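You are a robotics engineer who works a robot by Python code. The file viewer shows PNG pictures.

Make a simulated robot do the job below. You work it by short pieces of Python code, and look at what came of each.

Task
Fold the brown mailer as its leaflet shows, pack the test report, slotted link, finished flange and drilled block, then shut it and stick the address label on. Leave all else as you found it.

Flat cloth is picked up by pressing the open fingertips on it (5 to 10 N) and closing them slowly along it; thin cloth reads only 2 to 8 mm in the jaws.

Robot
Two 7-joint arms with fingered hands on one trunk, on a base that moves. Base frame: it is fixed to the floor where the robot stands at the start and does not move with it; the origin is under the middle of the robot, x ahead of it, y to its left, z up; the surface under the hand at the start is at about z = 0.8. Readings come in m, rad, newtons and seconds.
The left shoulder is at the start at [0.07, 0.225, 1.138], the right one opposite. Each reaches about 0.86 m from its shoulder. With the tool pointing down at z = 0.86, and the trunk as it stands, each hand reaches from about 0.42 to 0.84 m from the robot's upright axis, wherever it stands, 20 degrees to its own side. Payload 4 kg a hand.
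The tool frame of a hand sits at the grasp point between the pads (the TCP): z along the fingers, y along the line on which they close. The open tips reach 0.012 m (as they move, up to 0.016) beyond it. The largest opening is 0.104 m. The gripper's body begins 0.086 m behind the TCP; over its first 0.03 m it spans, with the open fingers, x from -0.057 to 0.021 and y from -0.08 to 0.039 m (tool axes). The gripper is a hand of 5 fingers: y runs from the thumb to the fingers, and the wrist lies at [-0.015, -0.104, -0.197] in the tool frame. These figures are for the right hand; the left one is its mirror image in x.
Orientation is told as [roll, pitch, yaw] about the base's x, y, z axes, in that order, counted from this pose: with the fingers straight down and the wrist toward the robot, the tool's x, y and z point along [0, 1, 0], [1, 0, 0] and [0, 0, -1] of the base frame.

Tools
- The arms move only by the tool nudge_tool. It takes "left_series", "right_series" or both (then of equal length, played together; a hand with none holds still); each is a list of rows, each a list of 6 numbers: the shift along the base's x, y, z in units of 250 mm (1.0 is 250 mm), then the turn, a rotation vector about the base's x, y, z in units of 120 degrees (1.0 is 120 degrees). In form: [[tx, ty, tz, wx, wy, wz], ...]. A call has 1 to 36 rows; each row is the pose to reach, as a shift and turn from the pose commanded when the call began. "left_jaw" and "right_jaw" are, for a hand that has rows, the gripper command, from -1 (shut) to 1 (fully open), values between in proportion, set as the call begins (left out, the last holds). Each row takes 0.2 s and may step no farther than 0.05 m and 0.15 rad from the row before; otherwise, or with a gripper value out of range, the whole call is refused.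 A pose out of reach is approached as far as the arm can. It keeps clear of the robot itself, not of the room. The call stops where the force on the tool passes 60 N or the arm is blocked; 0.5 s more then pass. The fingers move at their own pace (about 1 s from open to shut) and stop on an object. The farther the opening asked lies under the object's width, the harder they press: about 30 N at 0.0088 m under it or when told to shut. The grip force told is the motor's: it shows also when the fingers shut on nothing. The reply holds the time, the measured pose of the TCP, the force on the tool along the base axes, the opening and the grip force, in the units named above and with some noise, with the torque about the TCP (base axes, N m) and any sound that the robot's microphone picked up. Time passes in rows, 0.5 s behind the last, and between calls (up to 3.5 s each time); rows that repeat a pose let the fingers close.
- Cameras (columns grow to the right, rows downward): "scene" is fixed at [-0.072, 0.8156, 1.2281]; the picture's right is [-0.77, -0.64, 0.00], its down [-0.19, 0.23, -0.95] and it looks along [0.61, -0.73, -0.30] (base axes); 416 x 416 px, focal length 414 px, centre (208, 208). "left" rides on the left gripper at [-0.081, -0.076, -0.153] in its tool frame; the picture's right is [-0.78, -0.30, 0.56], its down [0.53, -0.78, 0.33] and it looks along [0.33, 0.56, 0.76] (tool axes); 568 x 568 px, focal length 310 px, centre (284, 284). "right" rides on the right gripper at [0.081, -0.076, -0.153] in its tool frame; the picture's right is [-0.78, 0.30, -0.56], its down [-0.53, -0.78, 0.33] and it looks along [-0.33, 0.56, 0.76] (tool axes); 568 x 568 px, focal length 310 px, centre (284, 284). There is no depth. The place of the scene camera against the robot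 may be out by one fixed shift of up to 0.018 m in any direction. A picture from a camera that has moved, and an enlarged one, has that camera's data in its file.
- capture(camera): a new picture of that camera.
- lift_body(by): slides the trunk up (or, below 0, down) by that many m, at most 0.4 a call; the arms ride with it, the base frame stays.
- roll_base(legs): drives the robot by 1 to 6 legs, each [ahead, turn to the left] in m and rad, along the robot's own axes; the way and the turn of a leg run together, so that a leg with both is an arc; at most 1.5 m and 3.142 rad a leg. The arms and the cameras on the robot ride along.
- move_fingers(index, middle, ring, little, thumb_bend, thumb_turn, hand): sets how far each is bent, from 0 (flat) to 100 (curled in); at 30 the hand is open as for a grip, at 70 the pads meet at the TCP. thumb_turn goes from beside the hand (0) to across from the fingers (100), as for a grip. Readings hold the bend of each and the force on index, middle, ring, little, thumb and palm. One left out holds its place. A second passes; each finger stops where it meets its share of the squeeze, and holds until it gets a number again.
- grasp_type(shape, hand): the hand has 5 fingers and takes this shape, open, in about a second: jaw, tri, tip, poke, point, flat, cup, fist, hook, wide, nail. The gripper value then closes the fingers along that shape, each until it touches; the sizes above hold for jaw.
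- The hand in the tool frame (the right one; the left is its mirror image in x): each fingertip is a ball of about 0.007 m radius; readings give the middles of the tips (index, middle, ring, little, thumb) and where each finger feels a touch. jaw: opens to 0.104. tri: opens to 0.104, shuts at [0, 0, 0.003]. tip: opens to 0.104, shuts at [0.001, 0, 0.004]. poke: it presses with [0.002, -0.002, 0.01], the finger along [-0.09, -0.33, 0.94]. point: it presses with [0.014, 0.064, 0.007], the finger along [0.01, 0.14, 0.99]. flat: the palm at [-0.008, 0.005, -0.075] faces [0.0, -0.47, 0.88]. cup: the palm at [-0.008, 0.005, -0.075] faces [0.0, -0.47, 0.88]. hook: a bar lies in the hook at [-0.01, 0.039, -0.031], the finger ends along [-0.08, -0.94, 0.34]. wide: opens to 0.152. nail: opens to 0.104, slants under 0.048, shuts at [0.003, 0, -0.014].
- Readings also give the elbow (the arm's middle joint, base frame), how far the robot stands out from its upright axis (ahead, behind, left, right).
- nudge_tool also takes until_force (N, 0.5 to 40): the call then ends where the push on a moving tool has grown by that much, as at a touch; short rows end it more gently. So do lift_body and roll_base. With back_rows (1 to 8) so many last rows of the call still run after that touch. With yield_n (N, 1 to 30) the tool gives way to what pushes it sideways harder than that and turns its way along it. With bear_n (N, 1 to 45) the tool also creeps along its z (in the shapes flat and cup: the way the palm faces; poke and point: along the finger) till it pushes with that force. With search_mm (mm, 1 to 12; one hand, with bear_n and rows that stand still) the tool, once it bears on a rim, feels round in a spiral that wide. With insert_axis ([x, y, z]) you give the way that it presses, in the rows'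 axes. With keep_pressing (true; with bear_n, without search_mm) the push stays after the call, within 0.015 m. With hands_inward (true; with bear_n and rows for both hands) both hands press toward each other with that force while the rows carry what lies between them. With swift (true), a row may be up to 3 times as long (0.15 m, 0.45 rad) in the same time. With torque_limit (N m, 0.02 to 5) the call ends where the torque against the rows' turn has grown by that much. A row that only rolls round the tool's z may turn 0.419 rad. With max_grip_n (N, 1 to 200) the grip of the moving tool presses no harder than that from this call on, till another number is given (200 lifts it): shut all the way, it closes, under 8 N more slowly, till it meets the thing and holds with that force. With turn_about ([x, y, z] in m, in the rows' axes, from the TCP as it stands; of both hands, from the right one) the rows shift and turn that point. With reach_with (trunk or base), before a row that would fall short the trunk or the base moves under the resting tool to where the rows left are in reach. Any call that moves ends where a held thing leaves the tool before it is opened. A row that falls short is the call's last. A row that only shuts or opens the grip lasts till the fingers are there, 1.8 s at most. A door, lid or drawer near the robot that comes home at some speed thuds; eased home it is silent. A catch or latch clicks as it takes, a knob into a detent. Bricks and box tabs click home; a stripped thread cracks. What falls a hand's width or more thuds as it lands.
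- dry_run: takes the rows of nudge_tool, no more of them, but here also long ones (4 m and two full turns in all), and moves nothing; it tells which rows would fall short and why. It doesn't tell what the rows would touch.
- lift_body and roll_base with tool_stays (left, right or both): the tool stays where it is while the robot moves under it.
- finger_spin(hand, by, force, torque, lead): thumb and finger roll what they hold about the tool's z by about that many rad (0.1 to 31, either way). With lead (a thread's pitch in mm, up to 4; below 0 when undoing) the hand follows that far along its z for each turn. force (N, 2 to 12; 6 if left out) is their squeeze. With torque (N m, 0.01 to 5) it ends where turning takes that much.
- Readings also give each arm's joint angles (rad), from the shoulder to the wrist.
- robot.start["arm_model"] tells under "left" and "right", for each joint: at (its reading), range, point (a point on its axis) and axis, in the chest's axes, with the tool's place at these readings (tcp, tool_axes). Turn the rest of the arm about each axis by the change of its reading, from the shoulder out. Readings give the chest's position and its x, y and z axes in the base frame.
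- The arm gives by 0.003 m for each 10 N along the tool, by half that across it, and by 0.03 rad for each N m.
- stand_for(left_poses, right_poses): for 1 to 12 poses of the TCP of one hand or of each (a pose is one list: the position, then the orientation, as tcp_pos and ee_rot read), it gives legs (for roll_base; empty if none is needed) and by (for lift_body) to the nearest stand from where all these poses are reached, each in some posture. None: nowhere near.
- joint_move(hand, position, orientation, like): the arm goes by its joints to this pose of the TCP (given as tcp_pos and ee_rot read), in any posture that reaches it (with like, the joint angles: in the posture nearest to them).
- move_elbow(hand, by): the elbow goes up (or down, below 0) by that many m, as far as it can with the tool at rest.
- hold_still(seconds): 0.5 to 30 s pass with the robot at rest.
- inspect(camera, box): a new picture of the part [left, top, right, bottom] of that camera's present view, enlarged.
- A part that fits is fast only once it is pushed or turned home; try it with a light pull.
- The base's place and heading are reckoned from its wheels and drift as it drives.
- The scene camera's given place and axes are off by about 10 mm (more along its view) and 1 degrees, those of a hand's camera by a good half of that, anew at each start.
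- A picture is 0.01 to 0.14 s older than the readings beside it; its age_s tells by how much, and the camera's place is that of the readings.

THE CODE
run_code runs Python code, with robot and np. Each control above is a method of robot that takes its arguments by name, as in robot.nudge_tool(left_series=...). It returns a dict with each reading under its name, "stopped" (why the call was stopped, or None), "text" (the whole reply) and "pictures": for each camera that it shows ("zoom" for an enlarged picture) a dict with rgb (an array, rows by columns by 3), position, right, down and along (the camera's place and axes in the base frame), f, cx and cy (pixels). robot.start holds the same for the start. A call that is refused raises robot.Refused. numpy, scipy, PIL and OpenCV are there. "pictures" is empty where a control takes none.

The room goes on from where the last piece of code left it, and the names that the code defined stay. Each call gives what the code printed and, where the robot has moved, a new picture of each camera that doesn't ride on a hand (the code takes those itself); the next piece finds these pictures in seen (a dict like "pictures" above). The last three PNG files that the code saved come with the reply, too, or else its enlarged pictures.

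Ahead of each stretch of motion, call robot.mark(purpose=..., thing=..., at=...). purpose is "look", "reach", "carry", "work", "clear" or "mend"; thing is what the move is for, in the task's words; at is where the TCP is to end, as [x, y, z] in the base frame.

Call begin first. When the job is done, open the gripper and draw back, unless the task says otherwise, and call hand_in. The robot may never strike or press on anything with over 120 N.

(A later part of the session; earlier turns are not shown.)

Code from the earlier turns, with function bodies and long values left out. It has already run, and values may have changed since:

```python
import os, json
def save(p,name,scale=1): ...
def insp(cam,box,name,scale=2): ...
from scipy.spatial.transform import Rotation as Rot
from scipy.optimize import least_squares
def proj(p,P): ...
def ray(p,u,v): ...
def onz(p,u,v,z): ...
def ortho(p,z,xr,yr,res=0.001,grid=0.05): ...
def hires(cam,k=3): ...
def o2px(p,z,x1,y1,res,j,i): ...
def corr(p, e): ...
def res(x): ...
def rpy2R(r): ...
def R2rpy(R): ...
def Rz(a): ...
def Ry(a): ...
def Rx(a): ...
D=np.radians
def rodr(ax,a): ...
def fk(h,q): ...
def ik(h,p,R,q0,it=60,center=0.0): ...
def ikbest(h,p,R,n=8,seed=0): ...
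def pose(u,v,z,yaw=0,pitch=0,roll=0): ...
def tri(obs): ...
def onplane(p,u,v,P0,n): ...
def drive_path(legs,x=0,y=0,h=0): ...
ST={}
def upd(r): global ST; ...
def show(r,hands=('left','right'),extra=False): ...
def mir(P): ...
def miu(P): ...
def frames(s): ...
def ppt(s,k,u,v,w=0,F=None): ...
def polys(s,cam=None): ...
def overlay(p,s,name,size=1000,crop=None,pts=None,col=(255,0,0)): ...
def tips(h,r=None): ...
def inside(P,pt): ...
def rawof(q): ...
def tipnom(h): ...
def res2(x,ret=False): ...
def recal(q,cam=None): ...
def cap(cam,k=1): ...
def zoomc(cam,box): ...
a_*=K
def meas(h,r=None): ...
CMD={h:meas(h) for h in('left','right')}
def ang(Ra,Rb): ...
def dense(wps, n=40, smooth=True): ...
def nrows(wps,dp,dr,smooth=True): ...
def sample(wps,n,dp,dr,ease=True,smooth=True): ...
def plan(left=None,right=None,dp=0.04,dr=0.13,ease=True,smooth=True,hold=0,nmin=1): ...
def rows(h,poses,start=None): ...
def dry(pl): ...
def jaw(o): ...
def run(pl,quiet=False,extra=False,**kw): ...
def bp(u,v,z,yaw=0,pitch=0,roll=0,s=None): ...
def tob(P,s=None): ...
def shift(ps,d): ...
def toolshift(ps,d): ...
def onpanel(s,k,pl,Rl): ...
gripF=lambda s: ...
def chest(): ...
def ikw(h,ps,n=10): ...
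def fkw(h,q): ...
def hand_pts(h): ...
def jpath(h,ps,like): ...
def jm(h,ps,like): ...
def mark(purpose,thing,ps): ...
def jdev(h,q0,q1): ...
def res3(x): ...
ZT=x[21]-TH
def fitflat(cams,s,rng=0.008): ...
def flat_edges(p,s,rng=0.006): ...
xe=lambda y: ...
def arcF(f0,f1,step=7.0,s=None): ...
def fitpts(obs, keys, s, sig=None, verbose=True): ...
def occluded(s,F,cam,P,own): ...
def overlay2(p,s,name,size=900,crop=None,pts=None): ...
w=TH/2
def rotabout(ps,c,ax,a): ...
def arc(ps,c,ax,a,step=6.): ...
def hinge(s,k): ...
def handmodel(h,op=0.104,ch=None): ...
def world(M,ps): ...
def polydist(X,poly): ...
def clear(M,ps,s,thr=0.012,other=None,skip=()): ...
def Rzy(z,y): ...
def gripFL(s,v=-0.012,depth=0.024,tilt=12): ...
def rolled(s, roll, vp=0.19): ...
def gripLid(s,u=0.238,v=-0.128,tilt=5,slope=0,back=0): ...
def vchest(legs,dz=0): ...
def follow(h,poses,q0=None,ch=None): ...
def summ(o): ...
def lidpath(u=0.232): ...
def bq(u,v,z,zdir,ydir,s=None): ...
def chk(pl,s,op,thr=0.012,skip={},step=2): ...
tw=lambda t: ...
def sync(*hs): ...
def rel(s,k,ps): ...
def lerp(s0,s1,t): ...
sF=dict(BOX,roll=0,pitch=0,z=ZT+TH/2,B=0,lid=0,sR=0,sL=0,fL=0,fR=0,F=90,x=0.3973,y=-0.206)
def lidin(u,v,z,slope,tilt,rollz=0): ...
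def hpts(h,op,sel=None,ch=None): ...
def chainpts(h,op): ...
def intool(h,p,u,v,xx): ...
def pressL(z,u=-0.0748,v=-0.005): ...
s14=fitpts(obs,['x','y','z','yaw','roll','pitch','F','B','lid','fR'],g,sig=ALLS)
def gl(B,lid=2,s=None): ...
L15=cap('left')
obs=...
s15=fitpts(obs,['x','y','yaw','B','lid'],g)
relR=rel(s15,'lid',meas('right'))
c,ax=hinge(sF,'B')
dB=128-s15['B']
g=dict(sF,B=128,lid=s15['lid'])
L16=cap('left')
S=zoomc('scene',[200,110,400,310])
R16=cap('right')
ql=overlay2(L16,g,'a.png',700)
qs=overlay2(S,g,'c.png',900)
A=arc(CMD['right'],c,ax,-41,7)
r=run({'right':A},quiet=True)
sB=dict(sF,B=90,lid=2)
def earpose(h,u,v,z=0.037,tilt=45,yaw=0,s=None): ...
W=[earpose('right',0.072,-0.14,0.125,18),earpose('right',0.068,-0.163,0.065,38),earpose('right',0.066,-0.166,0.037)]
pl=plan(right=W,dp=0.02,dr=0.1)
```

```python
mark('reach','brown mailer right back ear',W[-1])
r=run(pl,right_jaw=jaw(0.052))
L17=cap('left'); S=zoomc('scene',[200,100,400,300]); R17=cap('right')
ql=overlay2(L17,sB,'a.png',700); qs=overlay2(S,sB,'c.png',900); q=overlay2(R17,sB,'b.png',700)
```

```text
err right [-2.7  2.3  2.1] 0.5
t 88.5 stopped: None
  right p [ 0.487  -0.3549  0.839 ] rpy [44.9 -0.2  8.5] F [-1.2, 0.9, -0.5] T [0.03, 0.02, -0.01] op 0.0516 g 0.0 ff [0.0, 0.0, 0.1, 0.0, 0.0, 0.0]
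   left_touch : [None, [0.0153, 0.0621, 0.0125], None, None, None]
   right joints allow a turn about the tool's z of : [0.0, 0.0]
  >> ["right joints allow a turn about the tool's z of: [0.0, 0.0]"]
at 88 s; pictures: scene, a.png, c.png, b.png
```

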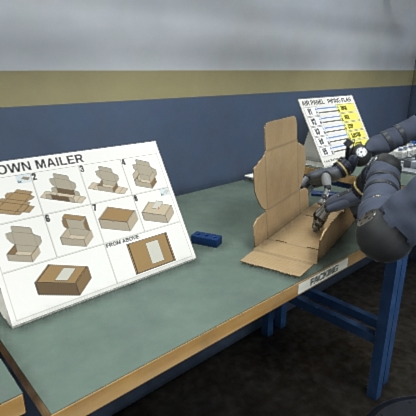

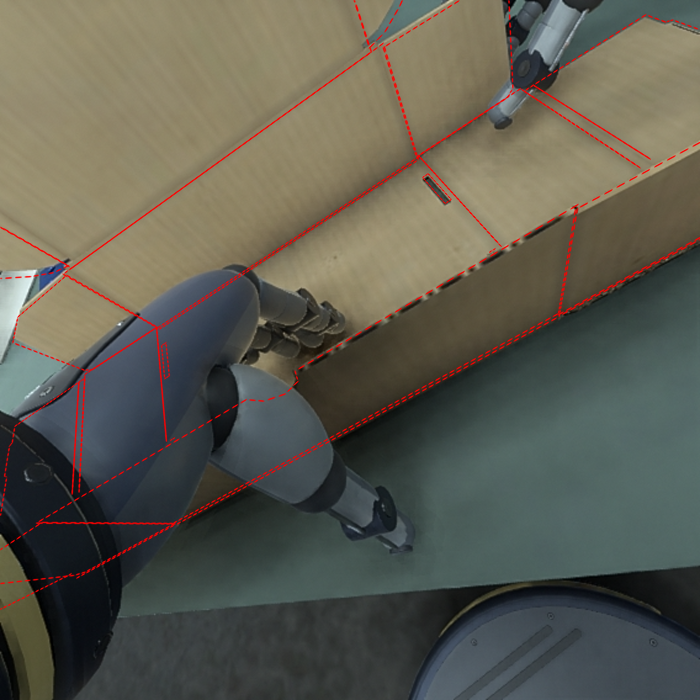

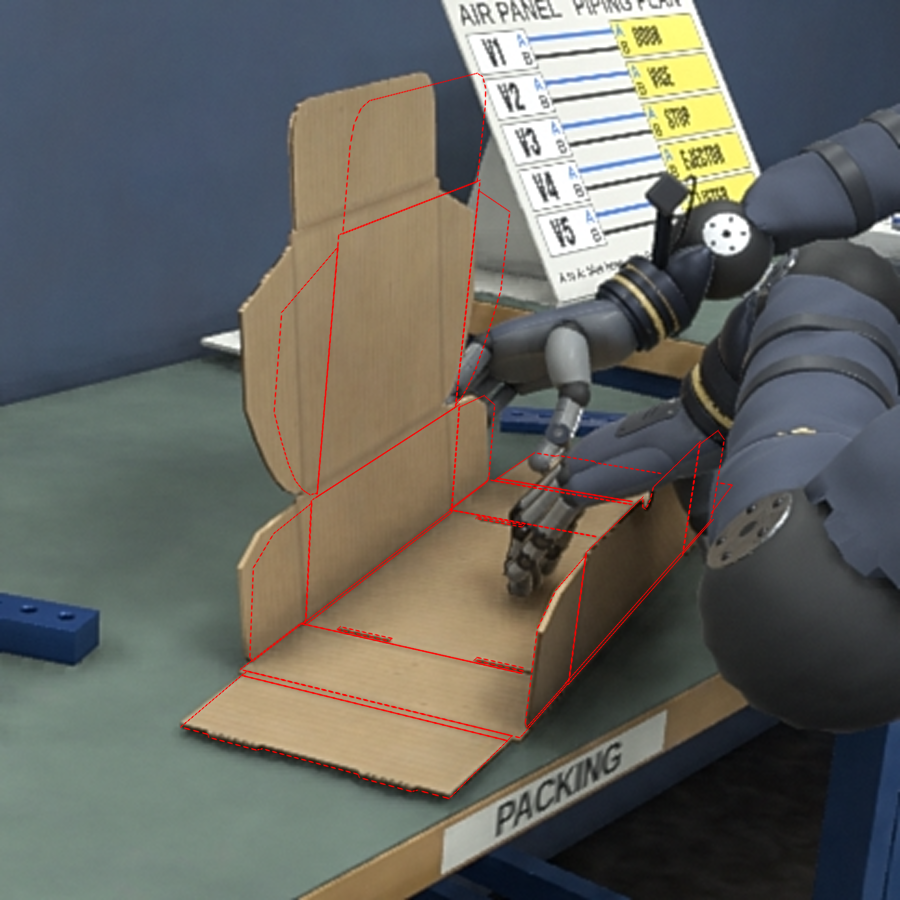

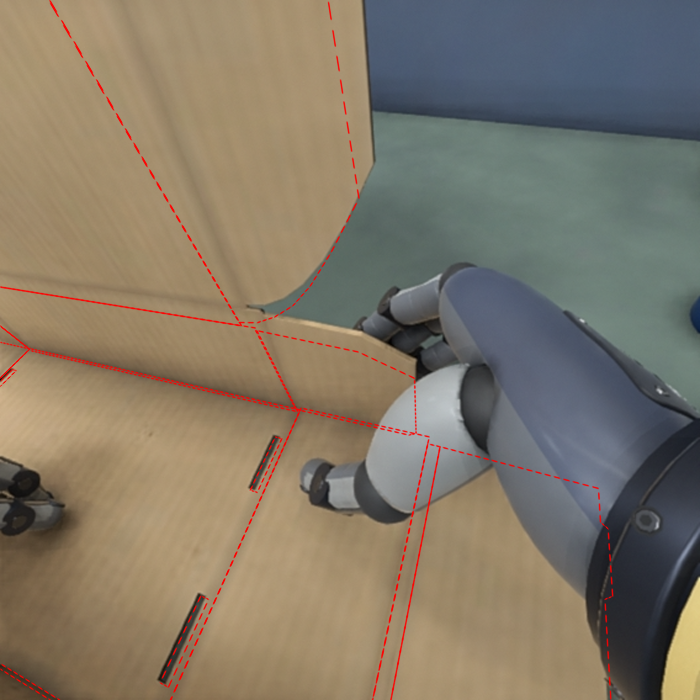

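```python
print(ST['right_joint angles'],ST['right_elbow'],ST['left_joint angles'])
obs=[(qs,('fL',0.2807,0.1807,w),(242,308)),(qs,('lid',0.3115,0.1127,w),(293,230)),(qs,('lid',0.3115,-0.1127,w),(438,178)),(qs,('eBL',0.139,0.1945,w),(241,567)),(qs,('lid',0.158,0.1125,w),(303,493)),(qs,('base',0.0581,0.1165,w),(337,629)),(qs,('iL',0.0732,0.2839,w),(181,723)),(qs,('iL',-0.0732,0.2839,w),(447,794)),
(q,('lid',0.158,-0.1125,w),(247,307)),(q,('eBR',0.1515,-0.17,w),(361,335)),(q,('base',0.0581,-0.1165,w),(276,436)),(q,('base',0.0256,-0.1165,w),(252,488)),(q,('base',-0.0256,-0.1165,w),(202,595)),(q,('base',-0.0581,-0.1165,w),(162,681)),(q,('fR',0.2254,-0.1809,w),(372,161)),
(ql,('base',0.0581,-0.1165,w),(426,178)),(ql,('F',-0.1568,-0.1204),(577,208))]
BOX=fitpts(obs,['x','y','yaw','B','lid','F','fR'],sB); sF.update(x=BOX['x'],y=BOX['y'],yaw=BOX['yaw'])
def eararc(h,front,f0,f1,op=0.052,rho=0.052,z=0.035,step=9,s=None):
    # tip ball follows the ear's outer face; returns poses
    s=dict(s or BOX); k='e'+('F' if front else 'B')+('R' if h=='right' else 'L'); sg=-1 if h=='right' else 1; out=[];ss=[]
    ytip=(-1 if front else 1)*(0.0075+op/2)
    for f in np.linspace(f0,f1,max(2,int(abs(f1-f0)/step)+1)):
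        s[k]=f; P=ppt(s,k,(-1 if front else 1)*(a_+z),sg*(0.1197+rho),-0.0087)
        R=earpose(h,0,0,s=s)[1]; xt=0 if front else (0.006 if h=='right' else -0.006)
        p=P-R@[xt,ytip,0.0035]; p[2]=ZT+z+0.002; out.append((p,R)); ss.append(dict(s))
    return out,ss
A,ss=eararc('right',False,0,126)
chk({'right':A},ss,{'left':0.1,'right':0.052},thr=0.006,step=2)
A2,ss2=eararc('right',True,0,126,op=0.03,s=dict(BOX,eBR=88))
chk({'right':A2},ss2,{'left':0.1,'right':0.03},thr=0.006,step=2); dry({'right':A+A2})
```

```text
[0.037, 1.326, -0.62, 1.82, 1.752, -0.155, 0.365] [0.2035, -0.6976, 1.1132] [0.724, 0.117, -1.471, 1.881, 0.168, -1.475, 1.4]
{'x': 0.4011, 'y': -0.2008, 'yaw': 8.3, 'B': 83.5, 'lid': 1.8, 'F': 85.9, 'fR': -3.3} res mm [0.8 1.1 0.5 0.2 0.9 0.2 2.8 2.8 1.2 0.6 0.5 0.7 0.6 0.5 1.  2.4 0.2]
   right 0 eBR:idxtip -0
   right 2 eBR:idxtip -0
   right 4 eBR:idxtip 0
   right 6 eBR:idxtip 0
   right 8 eBR:idxtip 1
   right 10 eBR:idxtip 1
   right 12 eBR:idxtip 1
   right 14 eBR:idxtip 1
right 15 rows ('margin 0.45 err 0.0000 step 0.27', array([-0.15,  1.29, -0.41,  1.8 ,  1.86, -0.21,  0.21]), array([-0.33,  1.09, -0.23,  2.06,  0.84, -0.36,  1.07]))
   right 0 eFR:thumbtip 1
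   right 2 eFR:thumbtip 1
   right 4 eFR:thumbtip 1
   right 6 eFR:thumbtip 1
   right 8 eFR:thumbtip 1
   right 10 eFR:thumbtip 1, eBR:idxtip -6
   right 12 eFR:thumbtip 0, eBR:idx1 -8
   right 14 eFR:thumbtip 0, eBR:mid1 -8
right 15 rows ('margin 0.34 err 0.0001 step 0.17', array([-0.27,  1.66, -0.8 ,  2.13,  1.67,  0.39,  0.48]), array([ 0.91,  1.41, -1.77,  2.1 ,  2.52,  0.31, -0.32]))
every row is in reach
right fingertips at the last pose, as now bent (base frame): [[0.435, -0.285, 0.839], [0.437, -0.297, 0.827], [0.44, -0.312, 0.818], [0.444, -0.33, 0.817], [0.369, -0.3, 0.836]]
at 88 s; pictures: scene
```

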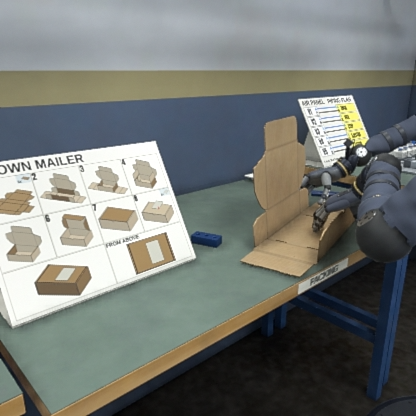

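```python
sync('right')
A,ss=eararc('right',False,0,128,step=10)
mark('work','brown mailer right back ear',A[-1])
r=run({'right':A+[A[-1]]}); show(r,('left',))
Rm=cap('right'); overlay2(Rm,ss[-1],'a.png',700)
A2,ss2=eararc('right',True,-10,128,s=dict(BOX,eBR=88),step=10)
W=[earpose('right',-0.002,-0.15,0.037,s=BOX),earpose('right',-0.02,-0.205,0.04,s=BOX),earpose('right',-0.058,-0.208,0.04,s=BOX),A2[0]]
pl=plan(right=W,dp=0.025); chk(pl,dict(BOX,eBR=88),{'left':0.1,'right':0.052},thr=0.006,step=1)
```

```text
err right [ 3.7  0.8 -1.1] 0.2
t 92.2 stopped: None
  right p [ 0.4226 -0.2997  0.8358] rpy [45.   0.1  8.1] F [0.2, -1.0, 0.3] T [0.03, -0.02, 0.0] op 0.0523 g 0.0 ff [1.2, 0.1, 0.1, 0.0, 0.1, 0.0]
   left_touch : [None, [0.0145, 0.0621, 0.011], None, None, None]
   right_touch : [[0.0098, 0.0344, 0.0121], None, None, None, None]
   right joints allow a turn about the tool's z of : [0.0, 0.0]
  >> ["right joints allow a turn about the tool's z of: [0.0, 0.0]"]
t 92.2 stopped: None
  left p [ 0.3241 -0.2232  0.8189] rpy [-10.9   1.    5.4] F [-0.1, 2.2, 14.8] T [0.32, -0.88, 0.1] op 0.1031 g 0.0 ff [0.1, 14.4, 0.1, 0.1, 0.1, 0.1]
   left_touch : [None, [0.0145, 0.0621, 0.011], None, None, None]
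   right_touch : [[0.0098, 0.0344, 0.0121], None, None, None, None]
   right joints allow a turn about the tool's z of : [0.0, 0.0]
   right 0 eBR:idx1 -8
   right 1 eBR:idxtip 1
   right 5 eFR:thumbtip 4
right 9 rows ('margin 0.30 err 0.0001 step 0.46', array([ 0.7 ,  1.42, -1.51,  2.05,  2.56,  0.22, -0.37]), array([ 0.2 ,  1.63, -1.24,  2.13,  1.68,  0.33,  0.44]))
at 92 s; pictures: scene, a.png
```

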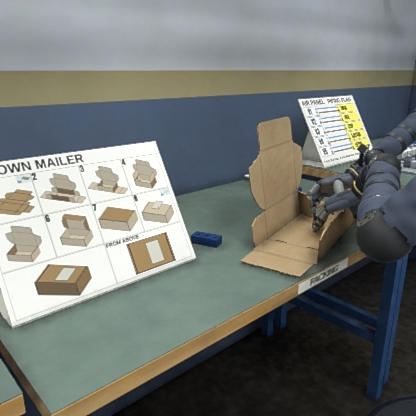

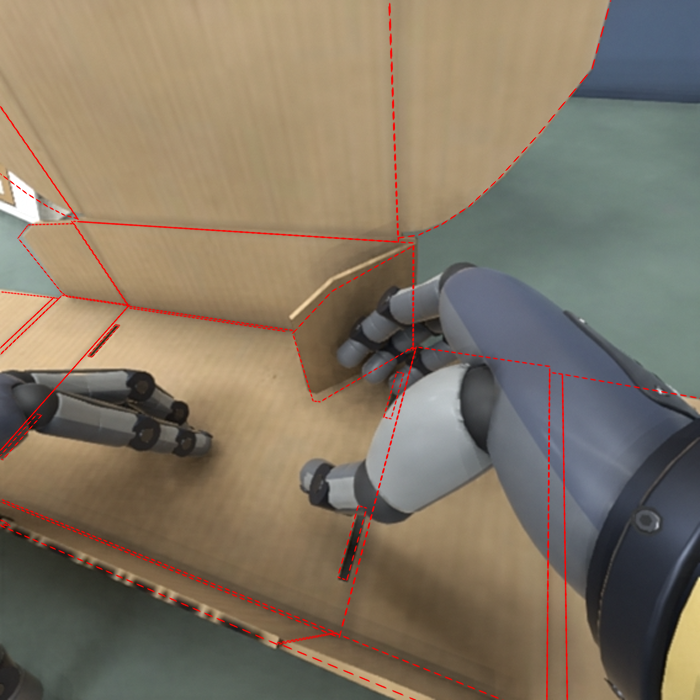

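```python
sync('right')
W=[earpose('right',0.0,-0.15,0.037,s=BOX),earpose('right',-0.02,-0.208,0.04,s=BOX),earpose('right',-0.06,-0.212,0.04,s=BOX),A2[0]]
pl=plan(right=W,dp=0.025)
mark('reach','brown mailer right front ear',A2[0])
r=run(pl,extra=True)
g=dict(BOX,eBR=90); R18=cap('right'); q=overlay2(R18,g,'a.png',800); L18=cap('left'); ql=overlay2(L18,g,'b.png',800)
```

```text
err right [-1.6 -0.1 -0.1] 0.1
t 94.7 stopped: None
  right p [ 0.3597 -0.3804  0.8368] rpy [45.   0.1  8.2] F [0.4, -0.3, 0.6] T [0.0, 0.0, 0.02] op 0.0523 g 0.1 ff [0.1, 0.0, 0.0, 0.0, 0.1, 0.0]
    q [-0.023, 1.642, -1.03, 2.136, 1.698, 0.36, 0.436] elbow [0.1975, -0.7155, 1.2129] bend [50.0, 50.0, 50.0, 50.0, 50.0, 100.0] 
    tips [[0.0057, 0.0331, 0.0048], [-0.0107, 0.0329, 0.0036], [-0.0282, 0.034, 0.0], [-0.0426, 0.0358, -0.0115], [0.0004, -0.0335, 0.0032]]
   left_touch : [None, [0.0157, 0.0626, 0.0113], None, None, None]
   right joints allow a turn about the tool's z of : [0.0, -5.585]
  >> ["right joints allow a turn about the tool's z of: [0.0, -5.585]"]
at 95 s; pictures: scene, a.png, b.png
```

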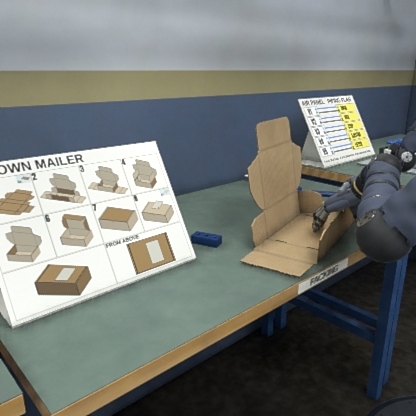

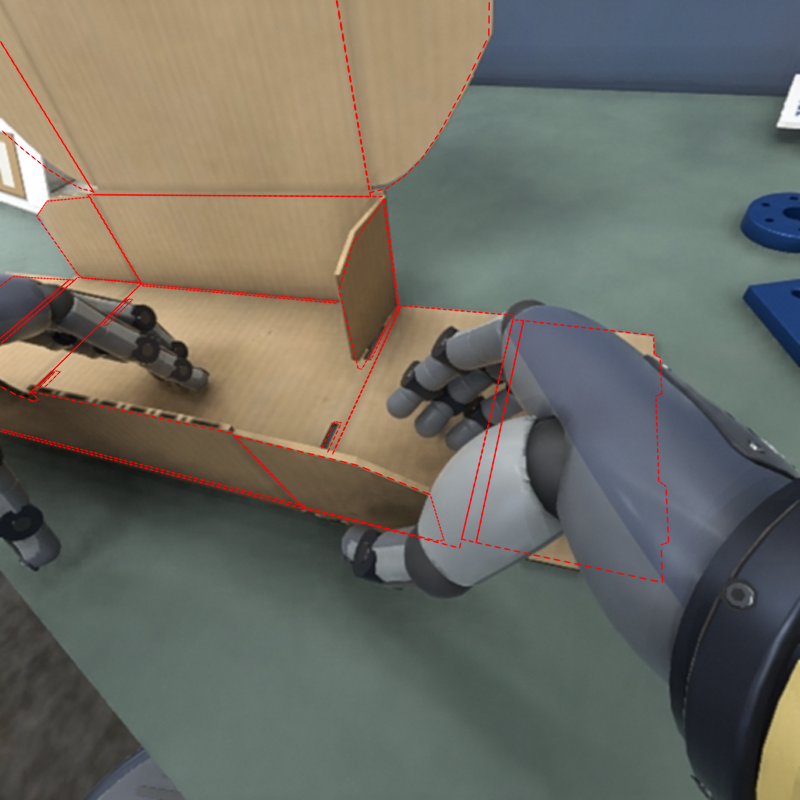

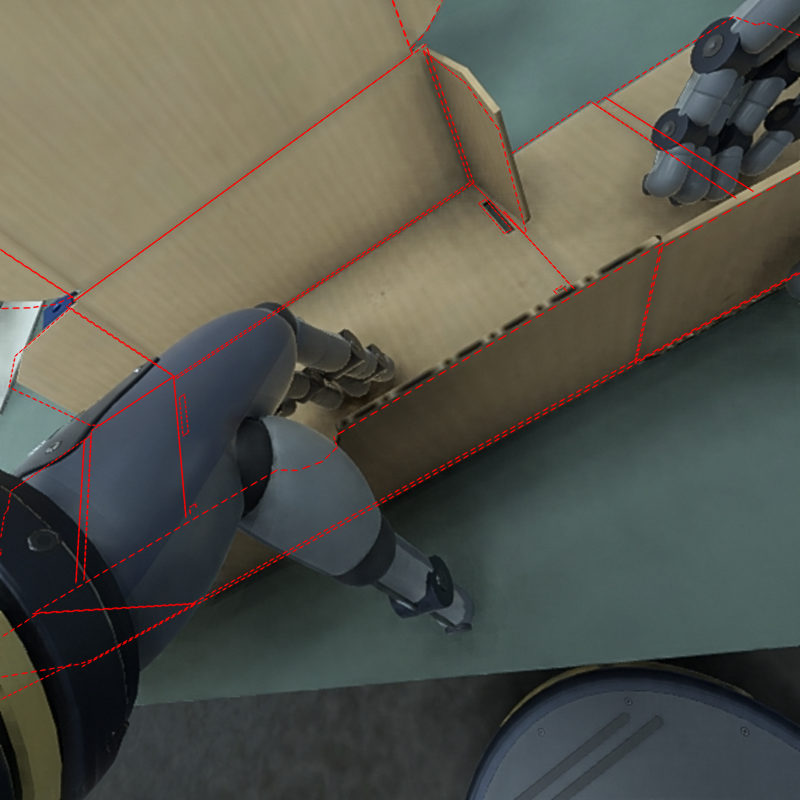

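```python
sync('right'); BOX.update(eBR=88,F=87)
A2,ss2=eararc('right',True,0,128,step=11)
mark('work','brown mailer right front ear',A2[-1])
r=run({'right':A2+[A2[-1]]}); show(r,('left',))
Rm=cap('right'); overlay2(Rm,dict(ss2[-1],eBR=126),'a.png',700)
def gripF2(h,s,v,depth=0.026,tilt=15,yoff=6):
    sg=1 if h=='right' else -1
    p,R=onpanel(s,'F',[-0.1568+depth,v,0.002],Rzy([np.cos(D(tilt)),sg*np.sin(D(tilt)),0],[0,0,1])); return p,Rz(D(sg*yoff))@R
sE=dict(BOX,eBR=88,eFR=88)
GR=gripF2('right',sE,0.005)
WR=[earpose('right',0.0,-0.15,0.045,s=BOX),earpose('right',-0.03,-0.16,0.105,40,s=BOX),earpose('right',-0.072,-0.07,0.105,55,4,s=BOX),(shift(GR,[0,0,0.03])),GR]
AL,ssL=eararc('left',False,-12,128,s=sE,step=11)
sv=CMD['left']; sync('left')
WL=[shift(CMD['left'],[0,0,0.04]),bq(-0.06,0.06,0.11,[0,-0.4,-1],[1,0,0],BOX),earpose('left',0.02,-0.2,0.1,s=BOX),earpose('left',0.066,-0.212,0.055,s=BOX),AL[0]]
pl=plan(left=WL,right=WR,dp=0.03); chk(pl,sE,{'left':0.06,'right':0.052},thr=0.008,step=1); dry(pl); CMD['left']=sv
```

```text
err right [-0.8 -0.2 -0. ] 0.2
t 97.8 stopped: None
  right p [ 0.4135 -0.2971  0.8369] rpy [45.   0.1  8.1] F [-0.7, -1.0, 0.5] T [0.0, -0.03, 0.02] op 0.0509 g 0.1 ff [0.8, 0.0, 0.0, 0.0, 1.2, 0.0]
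   left_touch : [None, [0.0162, 0.0615, 0.0109], None, None, None]
   right_touch : [[0.0096, 0.035, 0.0124], None, None, None, [0.0054, -0.0368, 0.0119]]
   right joints allow a turn about the tool's z of : [0.0, 0.0]
  >> ["right joints allow a turn about the tool's z of: [0.0, 0.0]"]
t 97.8 stopped: None
  left p [ 0.3241 -0.2237  0.819 ] rpy [-11.1   1.    5.3] F [0.0, 1.5, 14.7] T [0.29, -0.88, 0.09] op 0.1031 g 0.0 ff [0.1, 14.6, 0.1, 0.0, 0.1, 0.0]
   left_touch : [None, [0.0162, 0.0615, 0.0109], None, None, None]
   right_touch : [[0.0096, 0.035, 0.0124], None, None, None, [0.0054, -0.0368, 0.0119]]
   right joints allow a turn about the tool's z of : [0.0, 0.0]
   left 12 eBL:idxtip 8
left 16 rows ('margin 0.34 err 0.0000 step 0.18', array([ 0.73,  0.11, -1.45,  1.91,  0.19, -1.51,  1.38]), array([ 0.71,  0.6 , -1.08,  1.57,  1.12, -0.55,  0.75]))
   right 0 eFR:thumb2 -10, eBR:mid2 -9
   right 1 eFR:thumbtip 0, eBR:idxtip -4
   right 8 eFR:ringtip 5
right 16 rows ('margin 0.00 err 0.1757 step 0.58', array([ 0.75,  1.41, -1.57,  2.06,  2.57,  0.24, -0.38]), array([-1.15,  2.57,  0.46,  2.51,  2.86,  1.34, -0.43]))
right hand would fall short: row 11, 12, 13, 14, 15, 16, 17 (row 11: joint 4, 5 at its end (1 is at the shoulder); short by 0.008 m and 0.035 rad; another posture of the arm reaches the last pose; with reach_with the robot looks for a place from which the rows are in reach)
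left fingertips at the last pose, as now bent (base frame): [[0.499, -0.016, 0.828], [0.5, -0.004, 0.815], [0.498, 0.01, 0.807], [0.492, 0.034, 0.809], [0.384, -0.025, 0.828]]
right fingertips at the last pose, as now bent (base frame): [[0.351, -0.193, 0.851], [0.356, -0.209, 0.848], [0.362, -0.225, 0.848], [0.367, -0.241, 0.856], [0.289, -0.214, 0.85]]
at 98 s; pictures: scene, a.png
```

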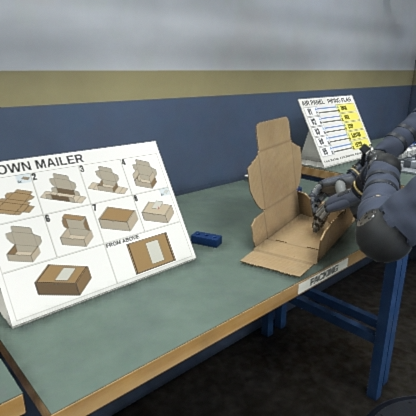

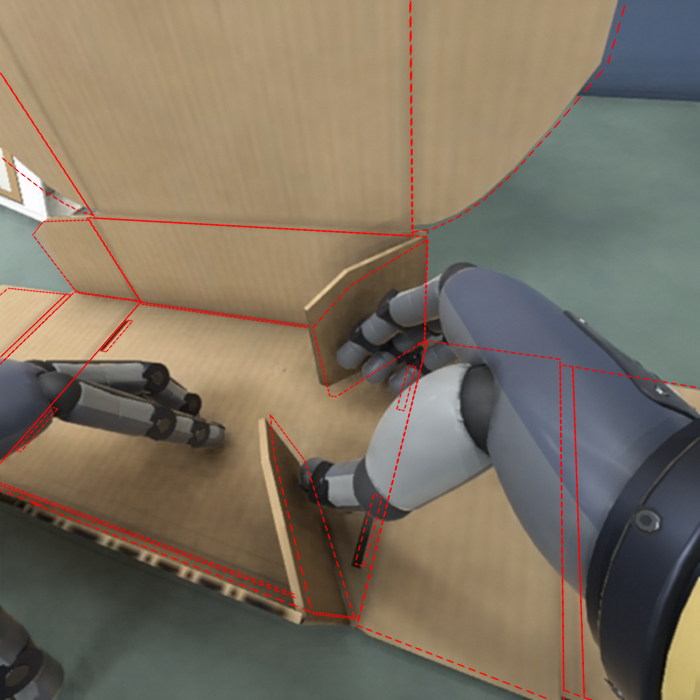

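```python
print(ST['right_joint angles'])
for tilt in(15,30,42):
    G=gripF2('right',sE,0.005,tilt=tilt); print(tilt,[(round(m,2),q.round(2).tolist(),tob(fkw('right',q)[2][3]).round(2).tolist()) for m,q,P in ikw('right',G,8)[:5:2]])
sync('right')
for name,WR in {'a':[earpose('right',0.0,-0.15,0.045,s=BOX),earpose('right',-0.005,-0.15,0.11,62,s=BOX),earpose('right',-0.06,-0.06,0.11,62,4,s=BOX)],
 'b':[earpose('right',0.0,-0.15,0.045,s=BOX),earpose('right',0.0,-0.15,0.11,75,s=BOX),earpose('right',-0.05,-0.06,0.11,70,4,s=BOX)],
 'c':[earpose('right',0.0,-0.15,0.045,55,s=BOX),earpose('right',0.0,-0.15,0.11,80,20,s=BOX),earpose('right',-0.05,-0.06,0.11,70,15,s=BOX)]}.items():
    G=gripF2('right',sE,0.005,tilt=28)
    pl=plan(right=WR+[toolshift(G,[0,0,-0.03]),G],dp=0.03); print(name); dry(pl)
```

```text
[0.536, 1.393, -1.332, 2.086, 2.765, 0.26, -0.593]
15 [(np.float64(0.07), [-0.21, 0.36, -0.4, 2.44, -0.0, -1.4, 0.76], [-0.38, -0.27, 0.1])]
30 [(np.float64(0.1), [-0.34, 0.44, -0.23, 2.41, 0.3, -1.09, 0.79], [-0.41, -0.31, 0.12]), (np.float64(0.0), [-0.31, 0.54, -0.3, 2.41, -2.86, 1.06, -2.23], [-0.39, -0.33, 0.13])]
42 [(np.float64(0.17), [-0.02, 1.08, -0.77, 2.34, 0.03, -0.62, 1.74], [-0.29, -0.43, 0.24]), (np.float64(0.17), [-0.4, 0.59, -0.2, 2.34, -2.63, 0.78, -2.27], [-0.41, -0.35, 0.14]), (np.float64(0.17), [-0.41, 0.55, -0.18, 2.34, -2.61, 0.81, -2.33], [-0.41, -0.34, 0.14])]
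a
right hand would fall short: row 4, 5, 6, 7, 8, 9, 10, 11, 12, 13, 14 (row 4: joint 5 at its end (1 is at the shoulder); short by 0.025 m and 0.122 rad; another posture of the arm reaches the last pose; with reach_with the robot looks for a place from which the rows are in reach)
right fingertips at the last pose, as now bent (base frame): [[0.352, -0.192, 0.853], [0.357, -0.207, 0.846], [0.362, -0.223, 0.842], [0.369, -0.24, 0.846], [0.289, -0.214, 0.85]]
b
right hand would fall short: row 3, 4, 5, 6, 7, 8, 9, 10, 11, 12, 13, 14, 15 (row 3: joint 5 at its end (1 is at the shoulder); short by 0.004 m and 0.017 rad; another posture of the arm reaches the last pose; with reach_with the robot looks for a place from which the rows are in reach)
right fingertips at the last pose, as now bent (base frame): [[0.352, -0.192, 0.853], [0.357, -0.207, 0.846], [0.362, -0.223, 0.842], [0.369, -0.24, 0.846], [0.289, -0.214, 0.85]]
c
right hand would fall short: row 3, 4, 5, 6, 7, 8, 9, 10, 11, 12, 13, 14, 15, 16 (row 3: joint 3, 5 at its end (1 is at the shoulder); short by 0.008 m and 0.07 rad; another posture of the arm reaches the last pose; with reach_with the robot looks for a place from which the rows are in reach)
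right fingertips at the last pose, as now bent (base frame): [[0.352, -0.192, 0.853], [0.357, -0.207, 0.846], [0.362, -0.223, 0.842], [0.369, -0.24, 0.846], [0.289, -0.214, 0.85]]
at 98 s; pictures: scene
```

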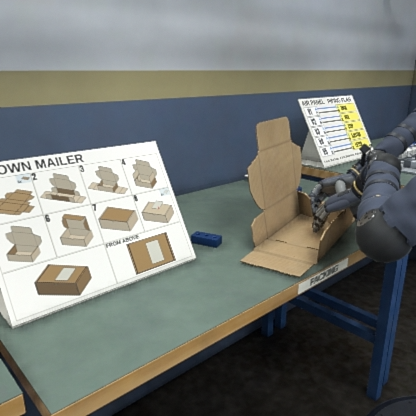

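```python
sync('right')
W=[earpose('right',0.0,-0.145,0.045,s=BOX),earpose('right',-0.012,-0.165,0.125,s=BOX)]
mark('clear','brown mailer right ears',W[-1])
r=run(plan(right=W,dp=0.025),extra=True)
mark('reach','brown mailer front wall',GR)
r=upd(robot.roll_base(legs=[[-0.06,-0.21]],tool_stays='both')); show(r,extra=True); print(r['robot x, y, heading'],r['chest position'])
sync('left','right')
R19=cap('right'); q=overlay2(R19,sE,'a.png',800); L19=cap('left'); ql=overlay2(L19,sE,'b.png',800)
```

```text
err right [ 1.3  0.4 -0.3] 0.3
t 100.0 stopped: None
  right p [ 0.4144 -0.3654  0.9246] rpy [44.9  0.   8.6] F [-0.6, -0.2, 0.2] T [0.04, 0.0, -0.01] op 0.0536 g 0.0 ff [0.0, 0.1, 0.0, 0.0, 0.1, 0.0]
    q [0.339, 1.754, -1.052, 2.204, 1.977, 0.084, 0.353] elbow [0.1829, -0.7169, 1.2504] bend [50.0, 50.0, 50.0, 50.0, 48.0, 100.0] 
    tips [[0.0057, 0.0331, 0.0048], [-0.0107, 0.0329, 0.0036], [-0.0282, 0.034, 0.0], [-0.0426, 0.0358, -0.0115], [-0.0005, -0.0354, 0.003]]
   left_touch : [None, [0.0147, 0.0618, 0.011], None, None, None]
   right joints allow a turn about the tool's z of : [0.0, 0.0]
  >> ["right joints allow a turn about the tool's z of: [0.0, 0.0]"]
t 104.3 stopped: None
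  left p [ 0.3244 -0.2243  0.8173] rpy [-11.    0.9   4.9] F [0.3, -0.8, 14.7] T [0.2, -0.87, -0.13] op 0.1031 g 0.0 ff [0.1, 14.4, 0.0, 0.1, 0.0, 0.0]
    q [0.74, 0.246, -1.379, 1.881, 0.206, -1.436, 1.407] elbow [0.1183, 0.1086, 0.9728] bend [31.0, 30.0, 30.0, 31.0, 30.0, 97.0] 
    tips [[-0.0062, 0.0563, 0.0027], [0.0086, 0.0588, 0.0033], [0.0267, 0.0593, 0.0001], [0.0423, 0.0557, -0.0193], [0.0, -0.0592, 0.0024]]
  right p [ 0.4144 -0.3665  0.9235] rpy [44.9  0.   8.4] F [-0.4, -0.5, -0.5] T [0.02, 0.02, -0.01] op 0.0536 g 0.0 ff [0.0, 0.1, 0.0, 0.1, 0.0, 0.1]
    q [-1.107, 1.878, 0.48, 2.026, 2.342, 0.058, 0.115] elbow [0.1755, -0.7217, 1.2423] bend [50.0, 50.0, 50.0, 50.0, 48.0, 100.0] 
    tips [[0.0057, 0.0331, 0.0048], [-0.0107, 0.0329, 0.0036], [-0.0282, 0.034, 0.0], [-0.0426, 0.0358, -0.0115], [-0.0005, -0.0354, 0.003]]
   left_touch : [None, [0.0134, 0.0621, 0.0108], None, None, None]
   cut short : leg 1
[-0.1097, -0.2311, 0.214] [-0.1109, -0.2325, 1.2066]
at 104 s; pictures: scene, a.png, b.png
```

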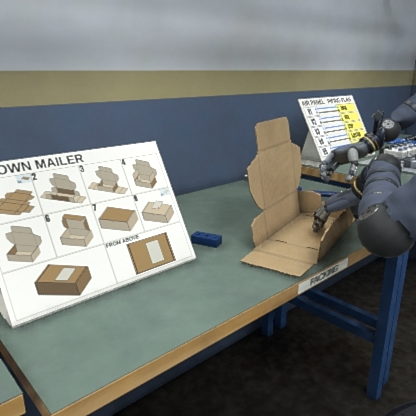

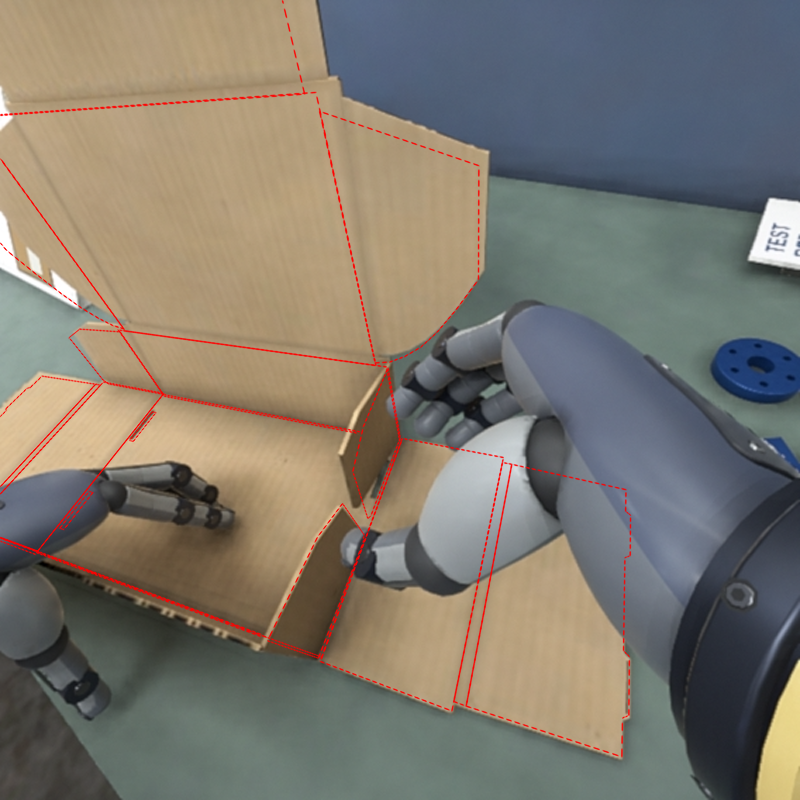

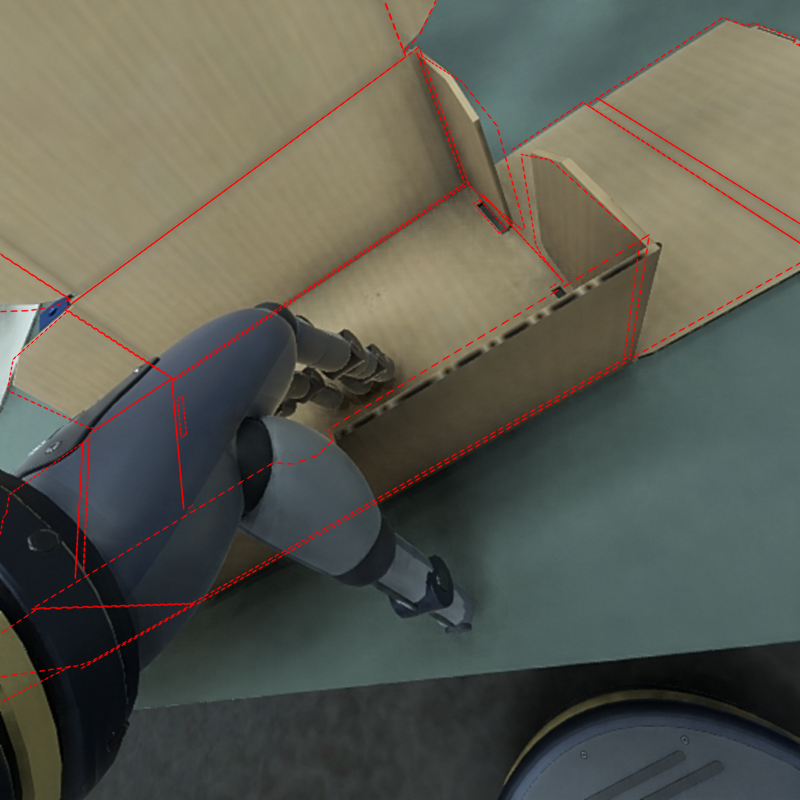

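```python
obs=[(q,('lid',0.3115,-0.1127,w),(335,76)),(q,('fR',0.2807,-0.1807,w),(489,151)),(q,('eBR',0.139,-0.1945),(341,455)),(q,('eBR',0.1515,-0.17),(349,430)),(q,('eFR',-0.139,-0.1945),(343,506)),(q,('F',-0.1568,-0.1204),(262,649)),(q,('sR',-0.0801,-0.2013,w),(451,712)),(q,('iR',-0.0732,-0.2839,w),(622,758)),(q,('base',0.0581,0.1165,w),(155,410)),(q,('iL',0.0732,0.2839,w),(40,373)),
(ql,('base',0.0581,-0.1165,w),(480,202)),(ql,('F',-0.1568,-0.1204),(656,246)),(ql,('eBR',0.139,-0.1945),(477,121)),(ql,('eFR',-0.139,-0.1945),(528,151)),(ql,('iR',0.0732,-0.2839,w),(726,21)),(ql,('lid',0.158,-0.1125,w),(404,50))]
BOX=fitpts(obs,['x','y','yaw','B','lid','F','fR','eBR','eFR'],sE); sF.update(x=BOX['x'],y=BOX['y'],yaw=BOX['yaw'])
AL,ssL=eararc('left',False,-14,125,s=BOX,step=11)
WL=[shift(CMD['left'],[0,0,0.04]),bq(-0.06,0.06,0.11,[0,-0.4,-1],[1,0,0],BOX),earpose('left',0.02,-0.205,0.105,s=BOX),earpose('left',0.07,-0.215,0.058,s=BOX),AL[0]]
pl=plan(left=WL,dp=0.035); chk(pl,BOX,{'left':0.06,'right':0.052},thr=0.008,step=1); dry(pl)
GR=gripF2('right',BOX,0.005,tilt=20); upG=toolshift(GR,[0,0,-0.075])
qG=jpath('right',upG,[0.0,0.5,-0.7,2.2,0.0,-1.3,1.0]); print(jdev('right',np.array(ST['right_joint angles']),qG))
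```

```text
{'x': 0.4013, 'y': -0.2009, 'yaw': 8.0, 'B': 80.0, 'lid': -0.0, 'F': 84.7, 'fR': -9.7, 'eBR': 94.0, 'eFR': 87.0} res mm [3.2 0.  2.6 9.2 1.9 0.5 0.3 0.9 1.5 4.4 1.5 1.6 0.6 1.3 1.9 1.3]
left 14 rows ('margin 0.36 err 0.0000 step 0.23', array([ 0.76,  0.24, -1.36,  1.91,  0.23, -1.48,  1.4 ]), array([ 0.71,  0.71, -1.03,  1.52,  1.23, -0.5 ,  0.7 ]))
every row is in reach
left fingertips at the last pose, as now bent (base frame): [[0.503, -0.016, 0.829], [0.504, -0.006, 0.817], [0.502, 0.009, 0.807], [0.496, 0.033, 0.81], [0.388, -0.025, 0.829]]
right to [ 0.2   0.54 -0.53  2.42  0.32 -1.46  0.94] 0.0 0.09
   [ 0.41 -0.37  0.92] fing [ 0.47 -0.35  0.93] thumb [ 0.35 -0.37  0.92] cam [ 0.35 -0.43  1.09] wrist [ 0.33 -0.53  1.05] elb [ 0.17 -0.72  1.24]
   [ 0.37 -0.39  0.92] fing [ 0.43 -0.37  0.92] thumb [ 0.31 -0.4   0.92] cam [ 0.31 -0.45  1.09] wrist [ 0.31 -0.56  1.05] elb [ 0.13 -0.74  1.22]
   [ 0.33 -0.4   0.9 ] fing [ 0.39 -0.38  0.9 ] thumb [ 0.27 -0.42  0.91] cam [ 0.29 -0.46  1.08] wrist [ 0.29 -0.57  1.05] elb [ 0.09 -0.76  1.19]
   [ 0.3  -0.4   0.88] fing [ 0.35 -0.37  0.88] thumb [ 0.24 -0.42  0.89] cam [ 0.26 -0.45  1.06] wrist [ 0.27 -0.56  1.04] elb [ 0.05 -0.76  1.15]
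   [ 0.28 -0.38  0.86] fing [ 0.33 -0.36  0.85] thumb [ 0.22 -0.41  0.87] cam [ 0.24 -0.42  1.04] wrist [ 0.25 -0.53  1.03] elb [ 0.04 -0.75  1.09]
   [ 0.27 -0.35  0.85] fing [ 0.32 -0.33  0.84] thumb [ 0.22 -0.38  0.86] cam [ 0.23 -0.38  1.03] wrist [ 0.25 -0.49  1.03] elb [ 0.04 -0.72  1.04]
   [ 0.28 -0.32  0.86] fing [ 0.33 -0.29  0.85] thumb [ 0.23 -0.34  0.86] cam [ 0.23 -0.34  1.04] wrist [ 0.24 -0.44  1.04] elb [ 0.05 -0.68  0.99]
   [ 0.3  -0.28  0.88] fing [ 0.35 -0.25  0.88] thumb [ 0.24 -0.29  0.88] cam [ 0.23 -0.28  1.05] wrist [ 0.24 -0.39  1.06] elb [ 0.08 -0.64  0.95]
   [ 0.32 -0.23  0.92] fing [ 0.38 -0.21  0.93] thumb [ 0.26 -0.25  0.92] cam [ 0.23 -0.23  1.09] wrist [ 0.22 -0.34  1.09] elb [ 0.11 -0.58  0.93]
(np.float64(0.1353036037655501), np.float64(0.35371134565539203), np.float64(0.07173276783934635))
at 104 s; pictures: scene
```

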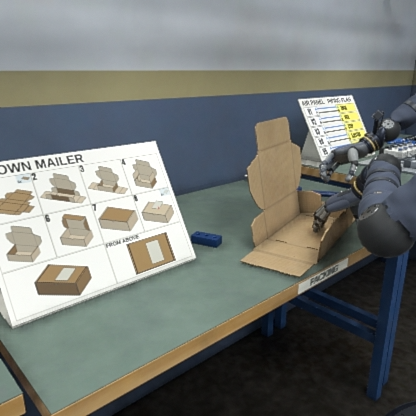

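```python
for name,WR in {'a':[earpose('right',-0.03,-0.13,0.125,62,s=BOX),earpose('right',-0.06,-0.06,0.12,66,4,s=BOX)],
 'c':[earpose('right',0.0,-0.15,0.125,80,20,s=BOX),earpose('right',-0.05,-0.06,0.11,70,15,s=BOX)],
 'd':[earpose('right',0.0,-0.15,0.125,60,-20,s=BOX),earpose('right',-0.05,-0.06,0.11,70,-10,s=BOX)]}.items():
    p_=plan(right=WR+[toolshift(GR,[0,0,-0.03]),GR],dp=0.03); print(name); dry(p_)
q0=np.array(ST['right_joint angles']); c,C=chest(); cand=[]; rng=np.random.default_rng(2); MR=handmodel('right',0.052)
for i in range(150):
    prm=(rng.uniform(-0.08,0.0),rng.uniform(-0.17,-0.02),rng.uniform(0.12,0.22),rng.uniform(40,85),rng.uniform(-5,30))
    ps=earpose('right',*prm,s=BOX); t=rng.uniform(0.4,1)
    q,e,m,P=ik('right',C.T@(ps[0]-c),C.T@ps[1],q0+(np.array([0.3,0.9,-0.7,2.2,0.6,-1.0,0.9])-q0)*t)
    if e>1e-3 or m<0.15 or q[5]>-0.4: continue
    dv,ln,sink=jdev('right',q0,q)
    if sink>0.03: continue
    if any(clear(MR,fkw('right',q0+(q-q0)*t)[:2],BOX,0.02) for t in np.linspace(0,1,8)): continue
    cand.append((ln+np.linalg.norm(ps[0]-GR[0])+0.3*ang(ps[1],GR[1]),dv,sink,prm,q))
cand.sort(key=lambda a:a[0])
for a in cand[:5]: print(np.round(a[:3],3),np.round(a[3],2),a[4].round(2))
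```

```text
a
right hand would fall short: row 5, 6, 7, 8, 9, 10, 11 (row 5: joint 2, 5 at its end (1 is at the shoulder); short by 0.03 m and 0.035 rad; another posture of the arm reaches the last pose; with reach_with the robot looks for a place from which the rows are in reach)
right fingertips at the last pose, as now bent (base frame): [[0.349, -0.192, 0.855], [0.353, -0.208, 0.849], [0.359, -0.224, 0.847], [0.364, -0.24, 0.854], [0.285, -0.214, 0.848]]
c
right hand would fall short: row 8, 9, 10, 11, 12, 13, 14, 15 (row 8: joint 2, 5 at its end (1 is at the shoulder); short by 0.031 m and 0.052 rad; another posture of the arm reaches the last pose; with reach_with the robot looks for a place from which the rows are in reach)
right fingertips at the last pose, as now bent (base frame): [[0.349, -0.192, 0.855], [0.353, -0.208, 0.849], [0.359, -0.224, 0.847], [0.364, -0.24, 0.854], [0.285, -0.214, 0.848]]
d
right hand would fall short: row 4, 5, 6, 7, 8, 9, 10, 11, 12, 13 (row 4: joint 2, 5 at its end (1 is at the shoulder); short by 0.006 m and 0.052 rad; another posture of the arm reaches the last pose; with reach_with the robot looks for a place from which the rows are in reach)
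right fingertips at the last pose, as now bent (base frame): [[0.349, -0.192, 0.855], [0.353, -0.208, 0.849], [0.359, -0.224, 0.847], [0.364, -0.24, 0.854], [0.285, -0.214, 0.848]]
[0.342 0.016 0.   ] [-0.08 -0.17  0.14 63.27  5.48] [-0.14  1.35 -0.15  2.33  1.01 -0.76  1.  ]
[0.358 0.041 0.   ] [-0.06 -0.16  0.14 64.17  2.91] [ 0.1   1.2  -0.28  2.3   0.95 -0.96  1.02]
[0.363 0.031 0.   ] [-0.06 -0.16  0.15 69.58 14.68] [ 0.17  1.24 -0.32  2.28  1.12 -0.96  0.74]
[0.369 0.067 0.001] [-0.03 -0.15  0.14 68.65  8.5 ] [ 0.35  1.09 -0.46  2.19  0.98 -1.07  0.85]
[0.378 0.069 0.   ] [-0.03 -0.14  0.15 69.26  3.35] [ 0.37  1.09 -0.45  2.26  0.9  -1.15  1.  ]
at 104 s; pictures: scene
```

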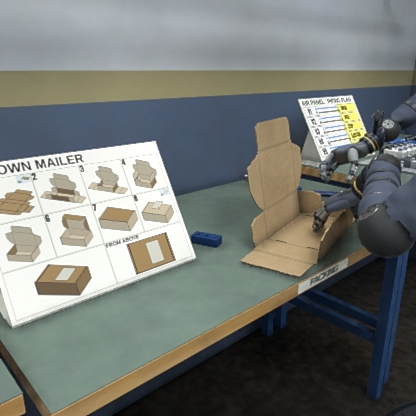

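```python
mark('reach','brown mailer front wall',GR)
jm('right',earpose('right',*cand[1][3],s=BOX),cand[1][4]); sync('left','right')
WR=[earpose('right',-0.076,-0.075,0.115,68,5,s=BOX),toolshift(GR,[0,0,-0.035]),GR]
pl=plan(left=WL,right=WR,dp=0.035); chk(pl,BOX,{'left':0.06,'right':0.045},thr=0.008,step=1); dry(pl)
```

```text
t 107.4 stopped: None
  right p [ 0.3686 -0.3637  0.9441] rpy [25.9  0.1 10.8] F [-0.6, 0.1, 1.5] T [-0.01, -0.03, -0.02] op 0.0533 g 0.1 ff [0.0, 0.1, 0.0, 0.0, 0.1, 0.0]
    q [0.099, 1.192, -0.279, 2.304, 0.944, -0.967, 1.018] elbow [0.1014, -0.7288, 1.0815] bend [50.0, 50.0, 50.0, 50.0, 51.0, 100.0] 
    tips [[0.0057, 0.0331, 0.0048], [-0.0107, 0.0329, 0.0036], [-0.0282, 0.034, 0.0], [-0.0426, 0.0358, -0.0115], [-0.0005, -0.0354, 0.003]]
   left_touch : [None, [0.0165, 0.0621, 0.0108], None, None, None]
left 14 rows ('margin 0.36 err 0.0000 step 0.23', array([ 0.76,  0.24, -1.36,  1.91,  0.22, -1.48,  1.4 ]), array([ 0.71,  0.71, -1.03,  1.51,  1.23, -0.5 ,  0.7 ]))
right 14 rows ('margin 0.14 err 0.0000 step 0.08', array([ 0.14,  1.18, -0.32,  2.31,  0.92, -0.99,  1.04]), array([ 0.36,  0.7 , -0.95,  2.26,  0.17, -1.2 ,  1.27]))
every row is in reach
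left fingertips at the last pose, as now bent (base frame): [[0.503, -0.014, 0.827], [0.503, -0.002, 0.815], [0.501, 0.012, 0.806], [0.495, 0.036, 0.808], [0.388, -0.023, 0.829]]
right fingertips at the last pose, as now bent (base frame): [[0.349, -0.192, 0.854], [0.354, -0.208, 0.848], [0.359, -0.224, 0.846], [0.365, -0.241, 0.853], [0.285, -0.215, 0.846]]
at 107 s; pictures: scene
```

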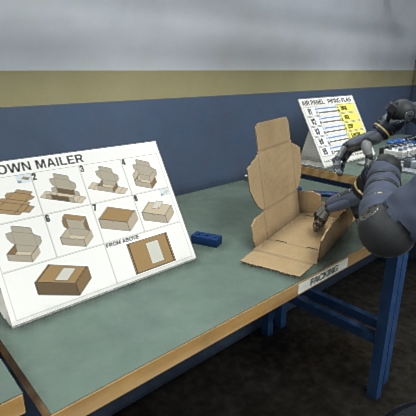

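```python
import re
def csync(*hs,verbose=True):
    for h in hs:
        r=robot.dry_run(**{h+'_series':[[0]*6]}); m=re.search(h+r' fingertips at the last pose.*?: (\[\[.*?\]\])',r['text']); T=np.array(json.loads(m.group(1)))
        L=np.array(ST[h+'_fingertips']); p0,R0=meas(h)
        f=lambda x: np.r_[((L@(Rot.from_rotvec(x[3:]).as_matrix()@R0).T+p0+x[:3]-T)/0.0006).ravel(),x[3:]/0.012]
        x_=least_squares(f,np.zeros(6)).x; CMD[h]=(p0+x_[:3],Rot.from_rotvec(x_[3:]).as_matrix()@R0)
        if verbose: print('  cmd-meas',h,(x_[:3]*1000).round(1),np.degrees(x_[3:]).round(1))
csync('left','right')
pl=plan(left=WL,right=WR,dp=0.035)
mark('reach','brown mailer left back ear',AL[0])
r=run(pl,left_jaw=jaw(0.052),right_jaw=jaw(0.04))
R20=cap('right'); q=overlay2(R20,BOX,'a.png',800); L20=cap('left'); ql=overlay2(L20,BOX,'b.png',800)
```

```text
cmd-meas left [-2.4  3.8 -9.2] [-0.6  2.3  0.6]
  cmd-meas right [-0.7  0.4 -0.2] [ 0.1 -0.  -0.1]
  err left [ 0.2 -0.3 -0.5] 0.6
  err right [-0.4 -1.1 -0.7] 0.1
t 111.2 stopped: None
  left p [ 0.4486 -0.0181  0.8364] rpy [-44.4   0.1   7.8] F [-0.2, 0.1, 0.3] T [0.01, -0.02, -0.05] op 0.0514 g 0.1 ff [0.1, 0.1, 0.0, 0.0, 0.0, 0.0]
  right p [ 0.3194 -0.2084  0.8523] rpy [19.9 -5.3 14.1] F [-1.2, 0.9, 0.5] T [-0.01, -0.01, -0.01] op 0.0399 g 0.1 ff [0.0, 0.0, 0.0, 0.1, 0.0, 0.0]
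   left joints allow a turn about the tool's z of : [0.0, -2.618]
   right joints allow a turn about the tool's z of : [1.047, -1.047]
  >> ["left joints allow a turn about the tool's z of: [0.0, -2.618]", "right joints allow a turn about the tool's z of: [1.047, -1.047]"]
at 111 s; pictures: scene, a.png, b.png
```

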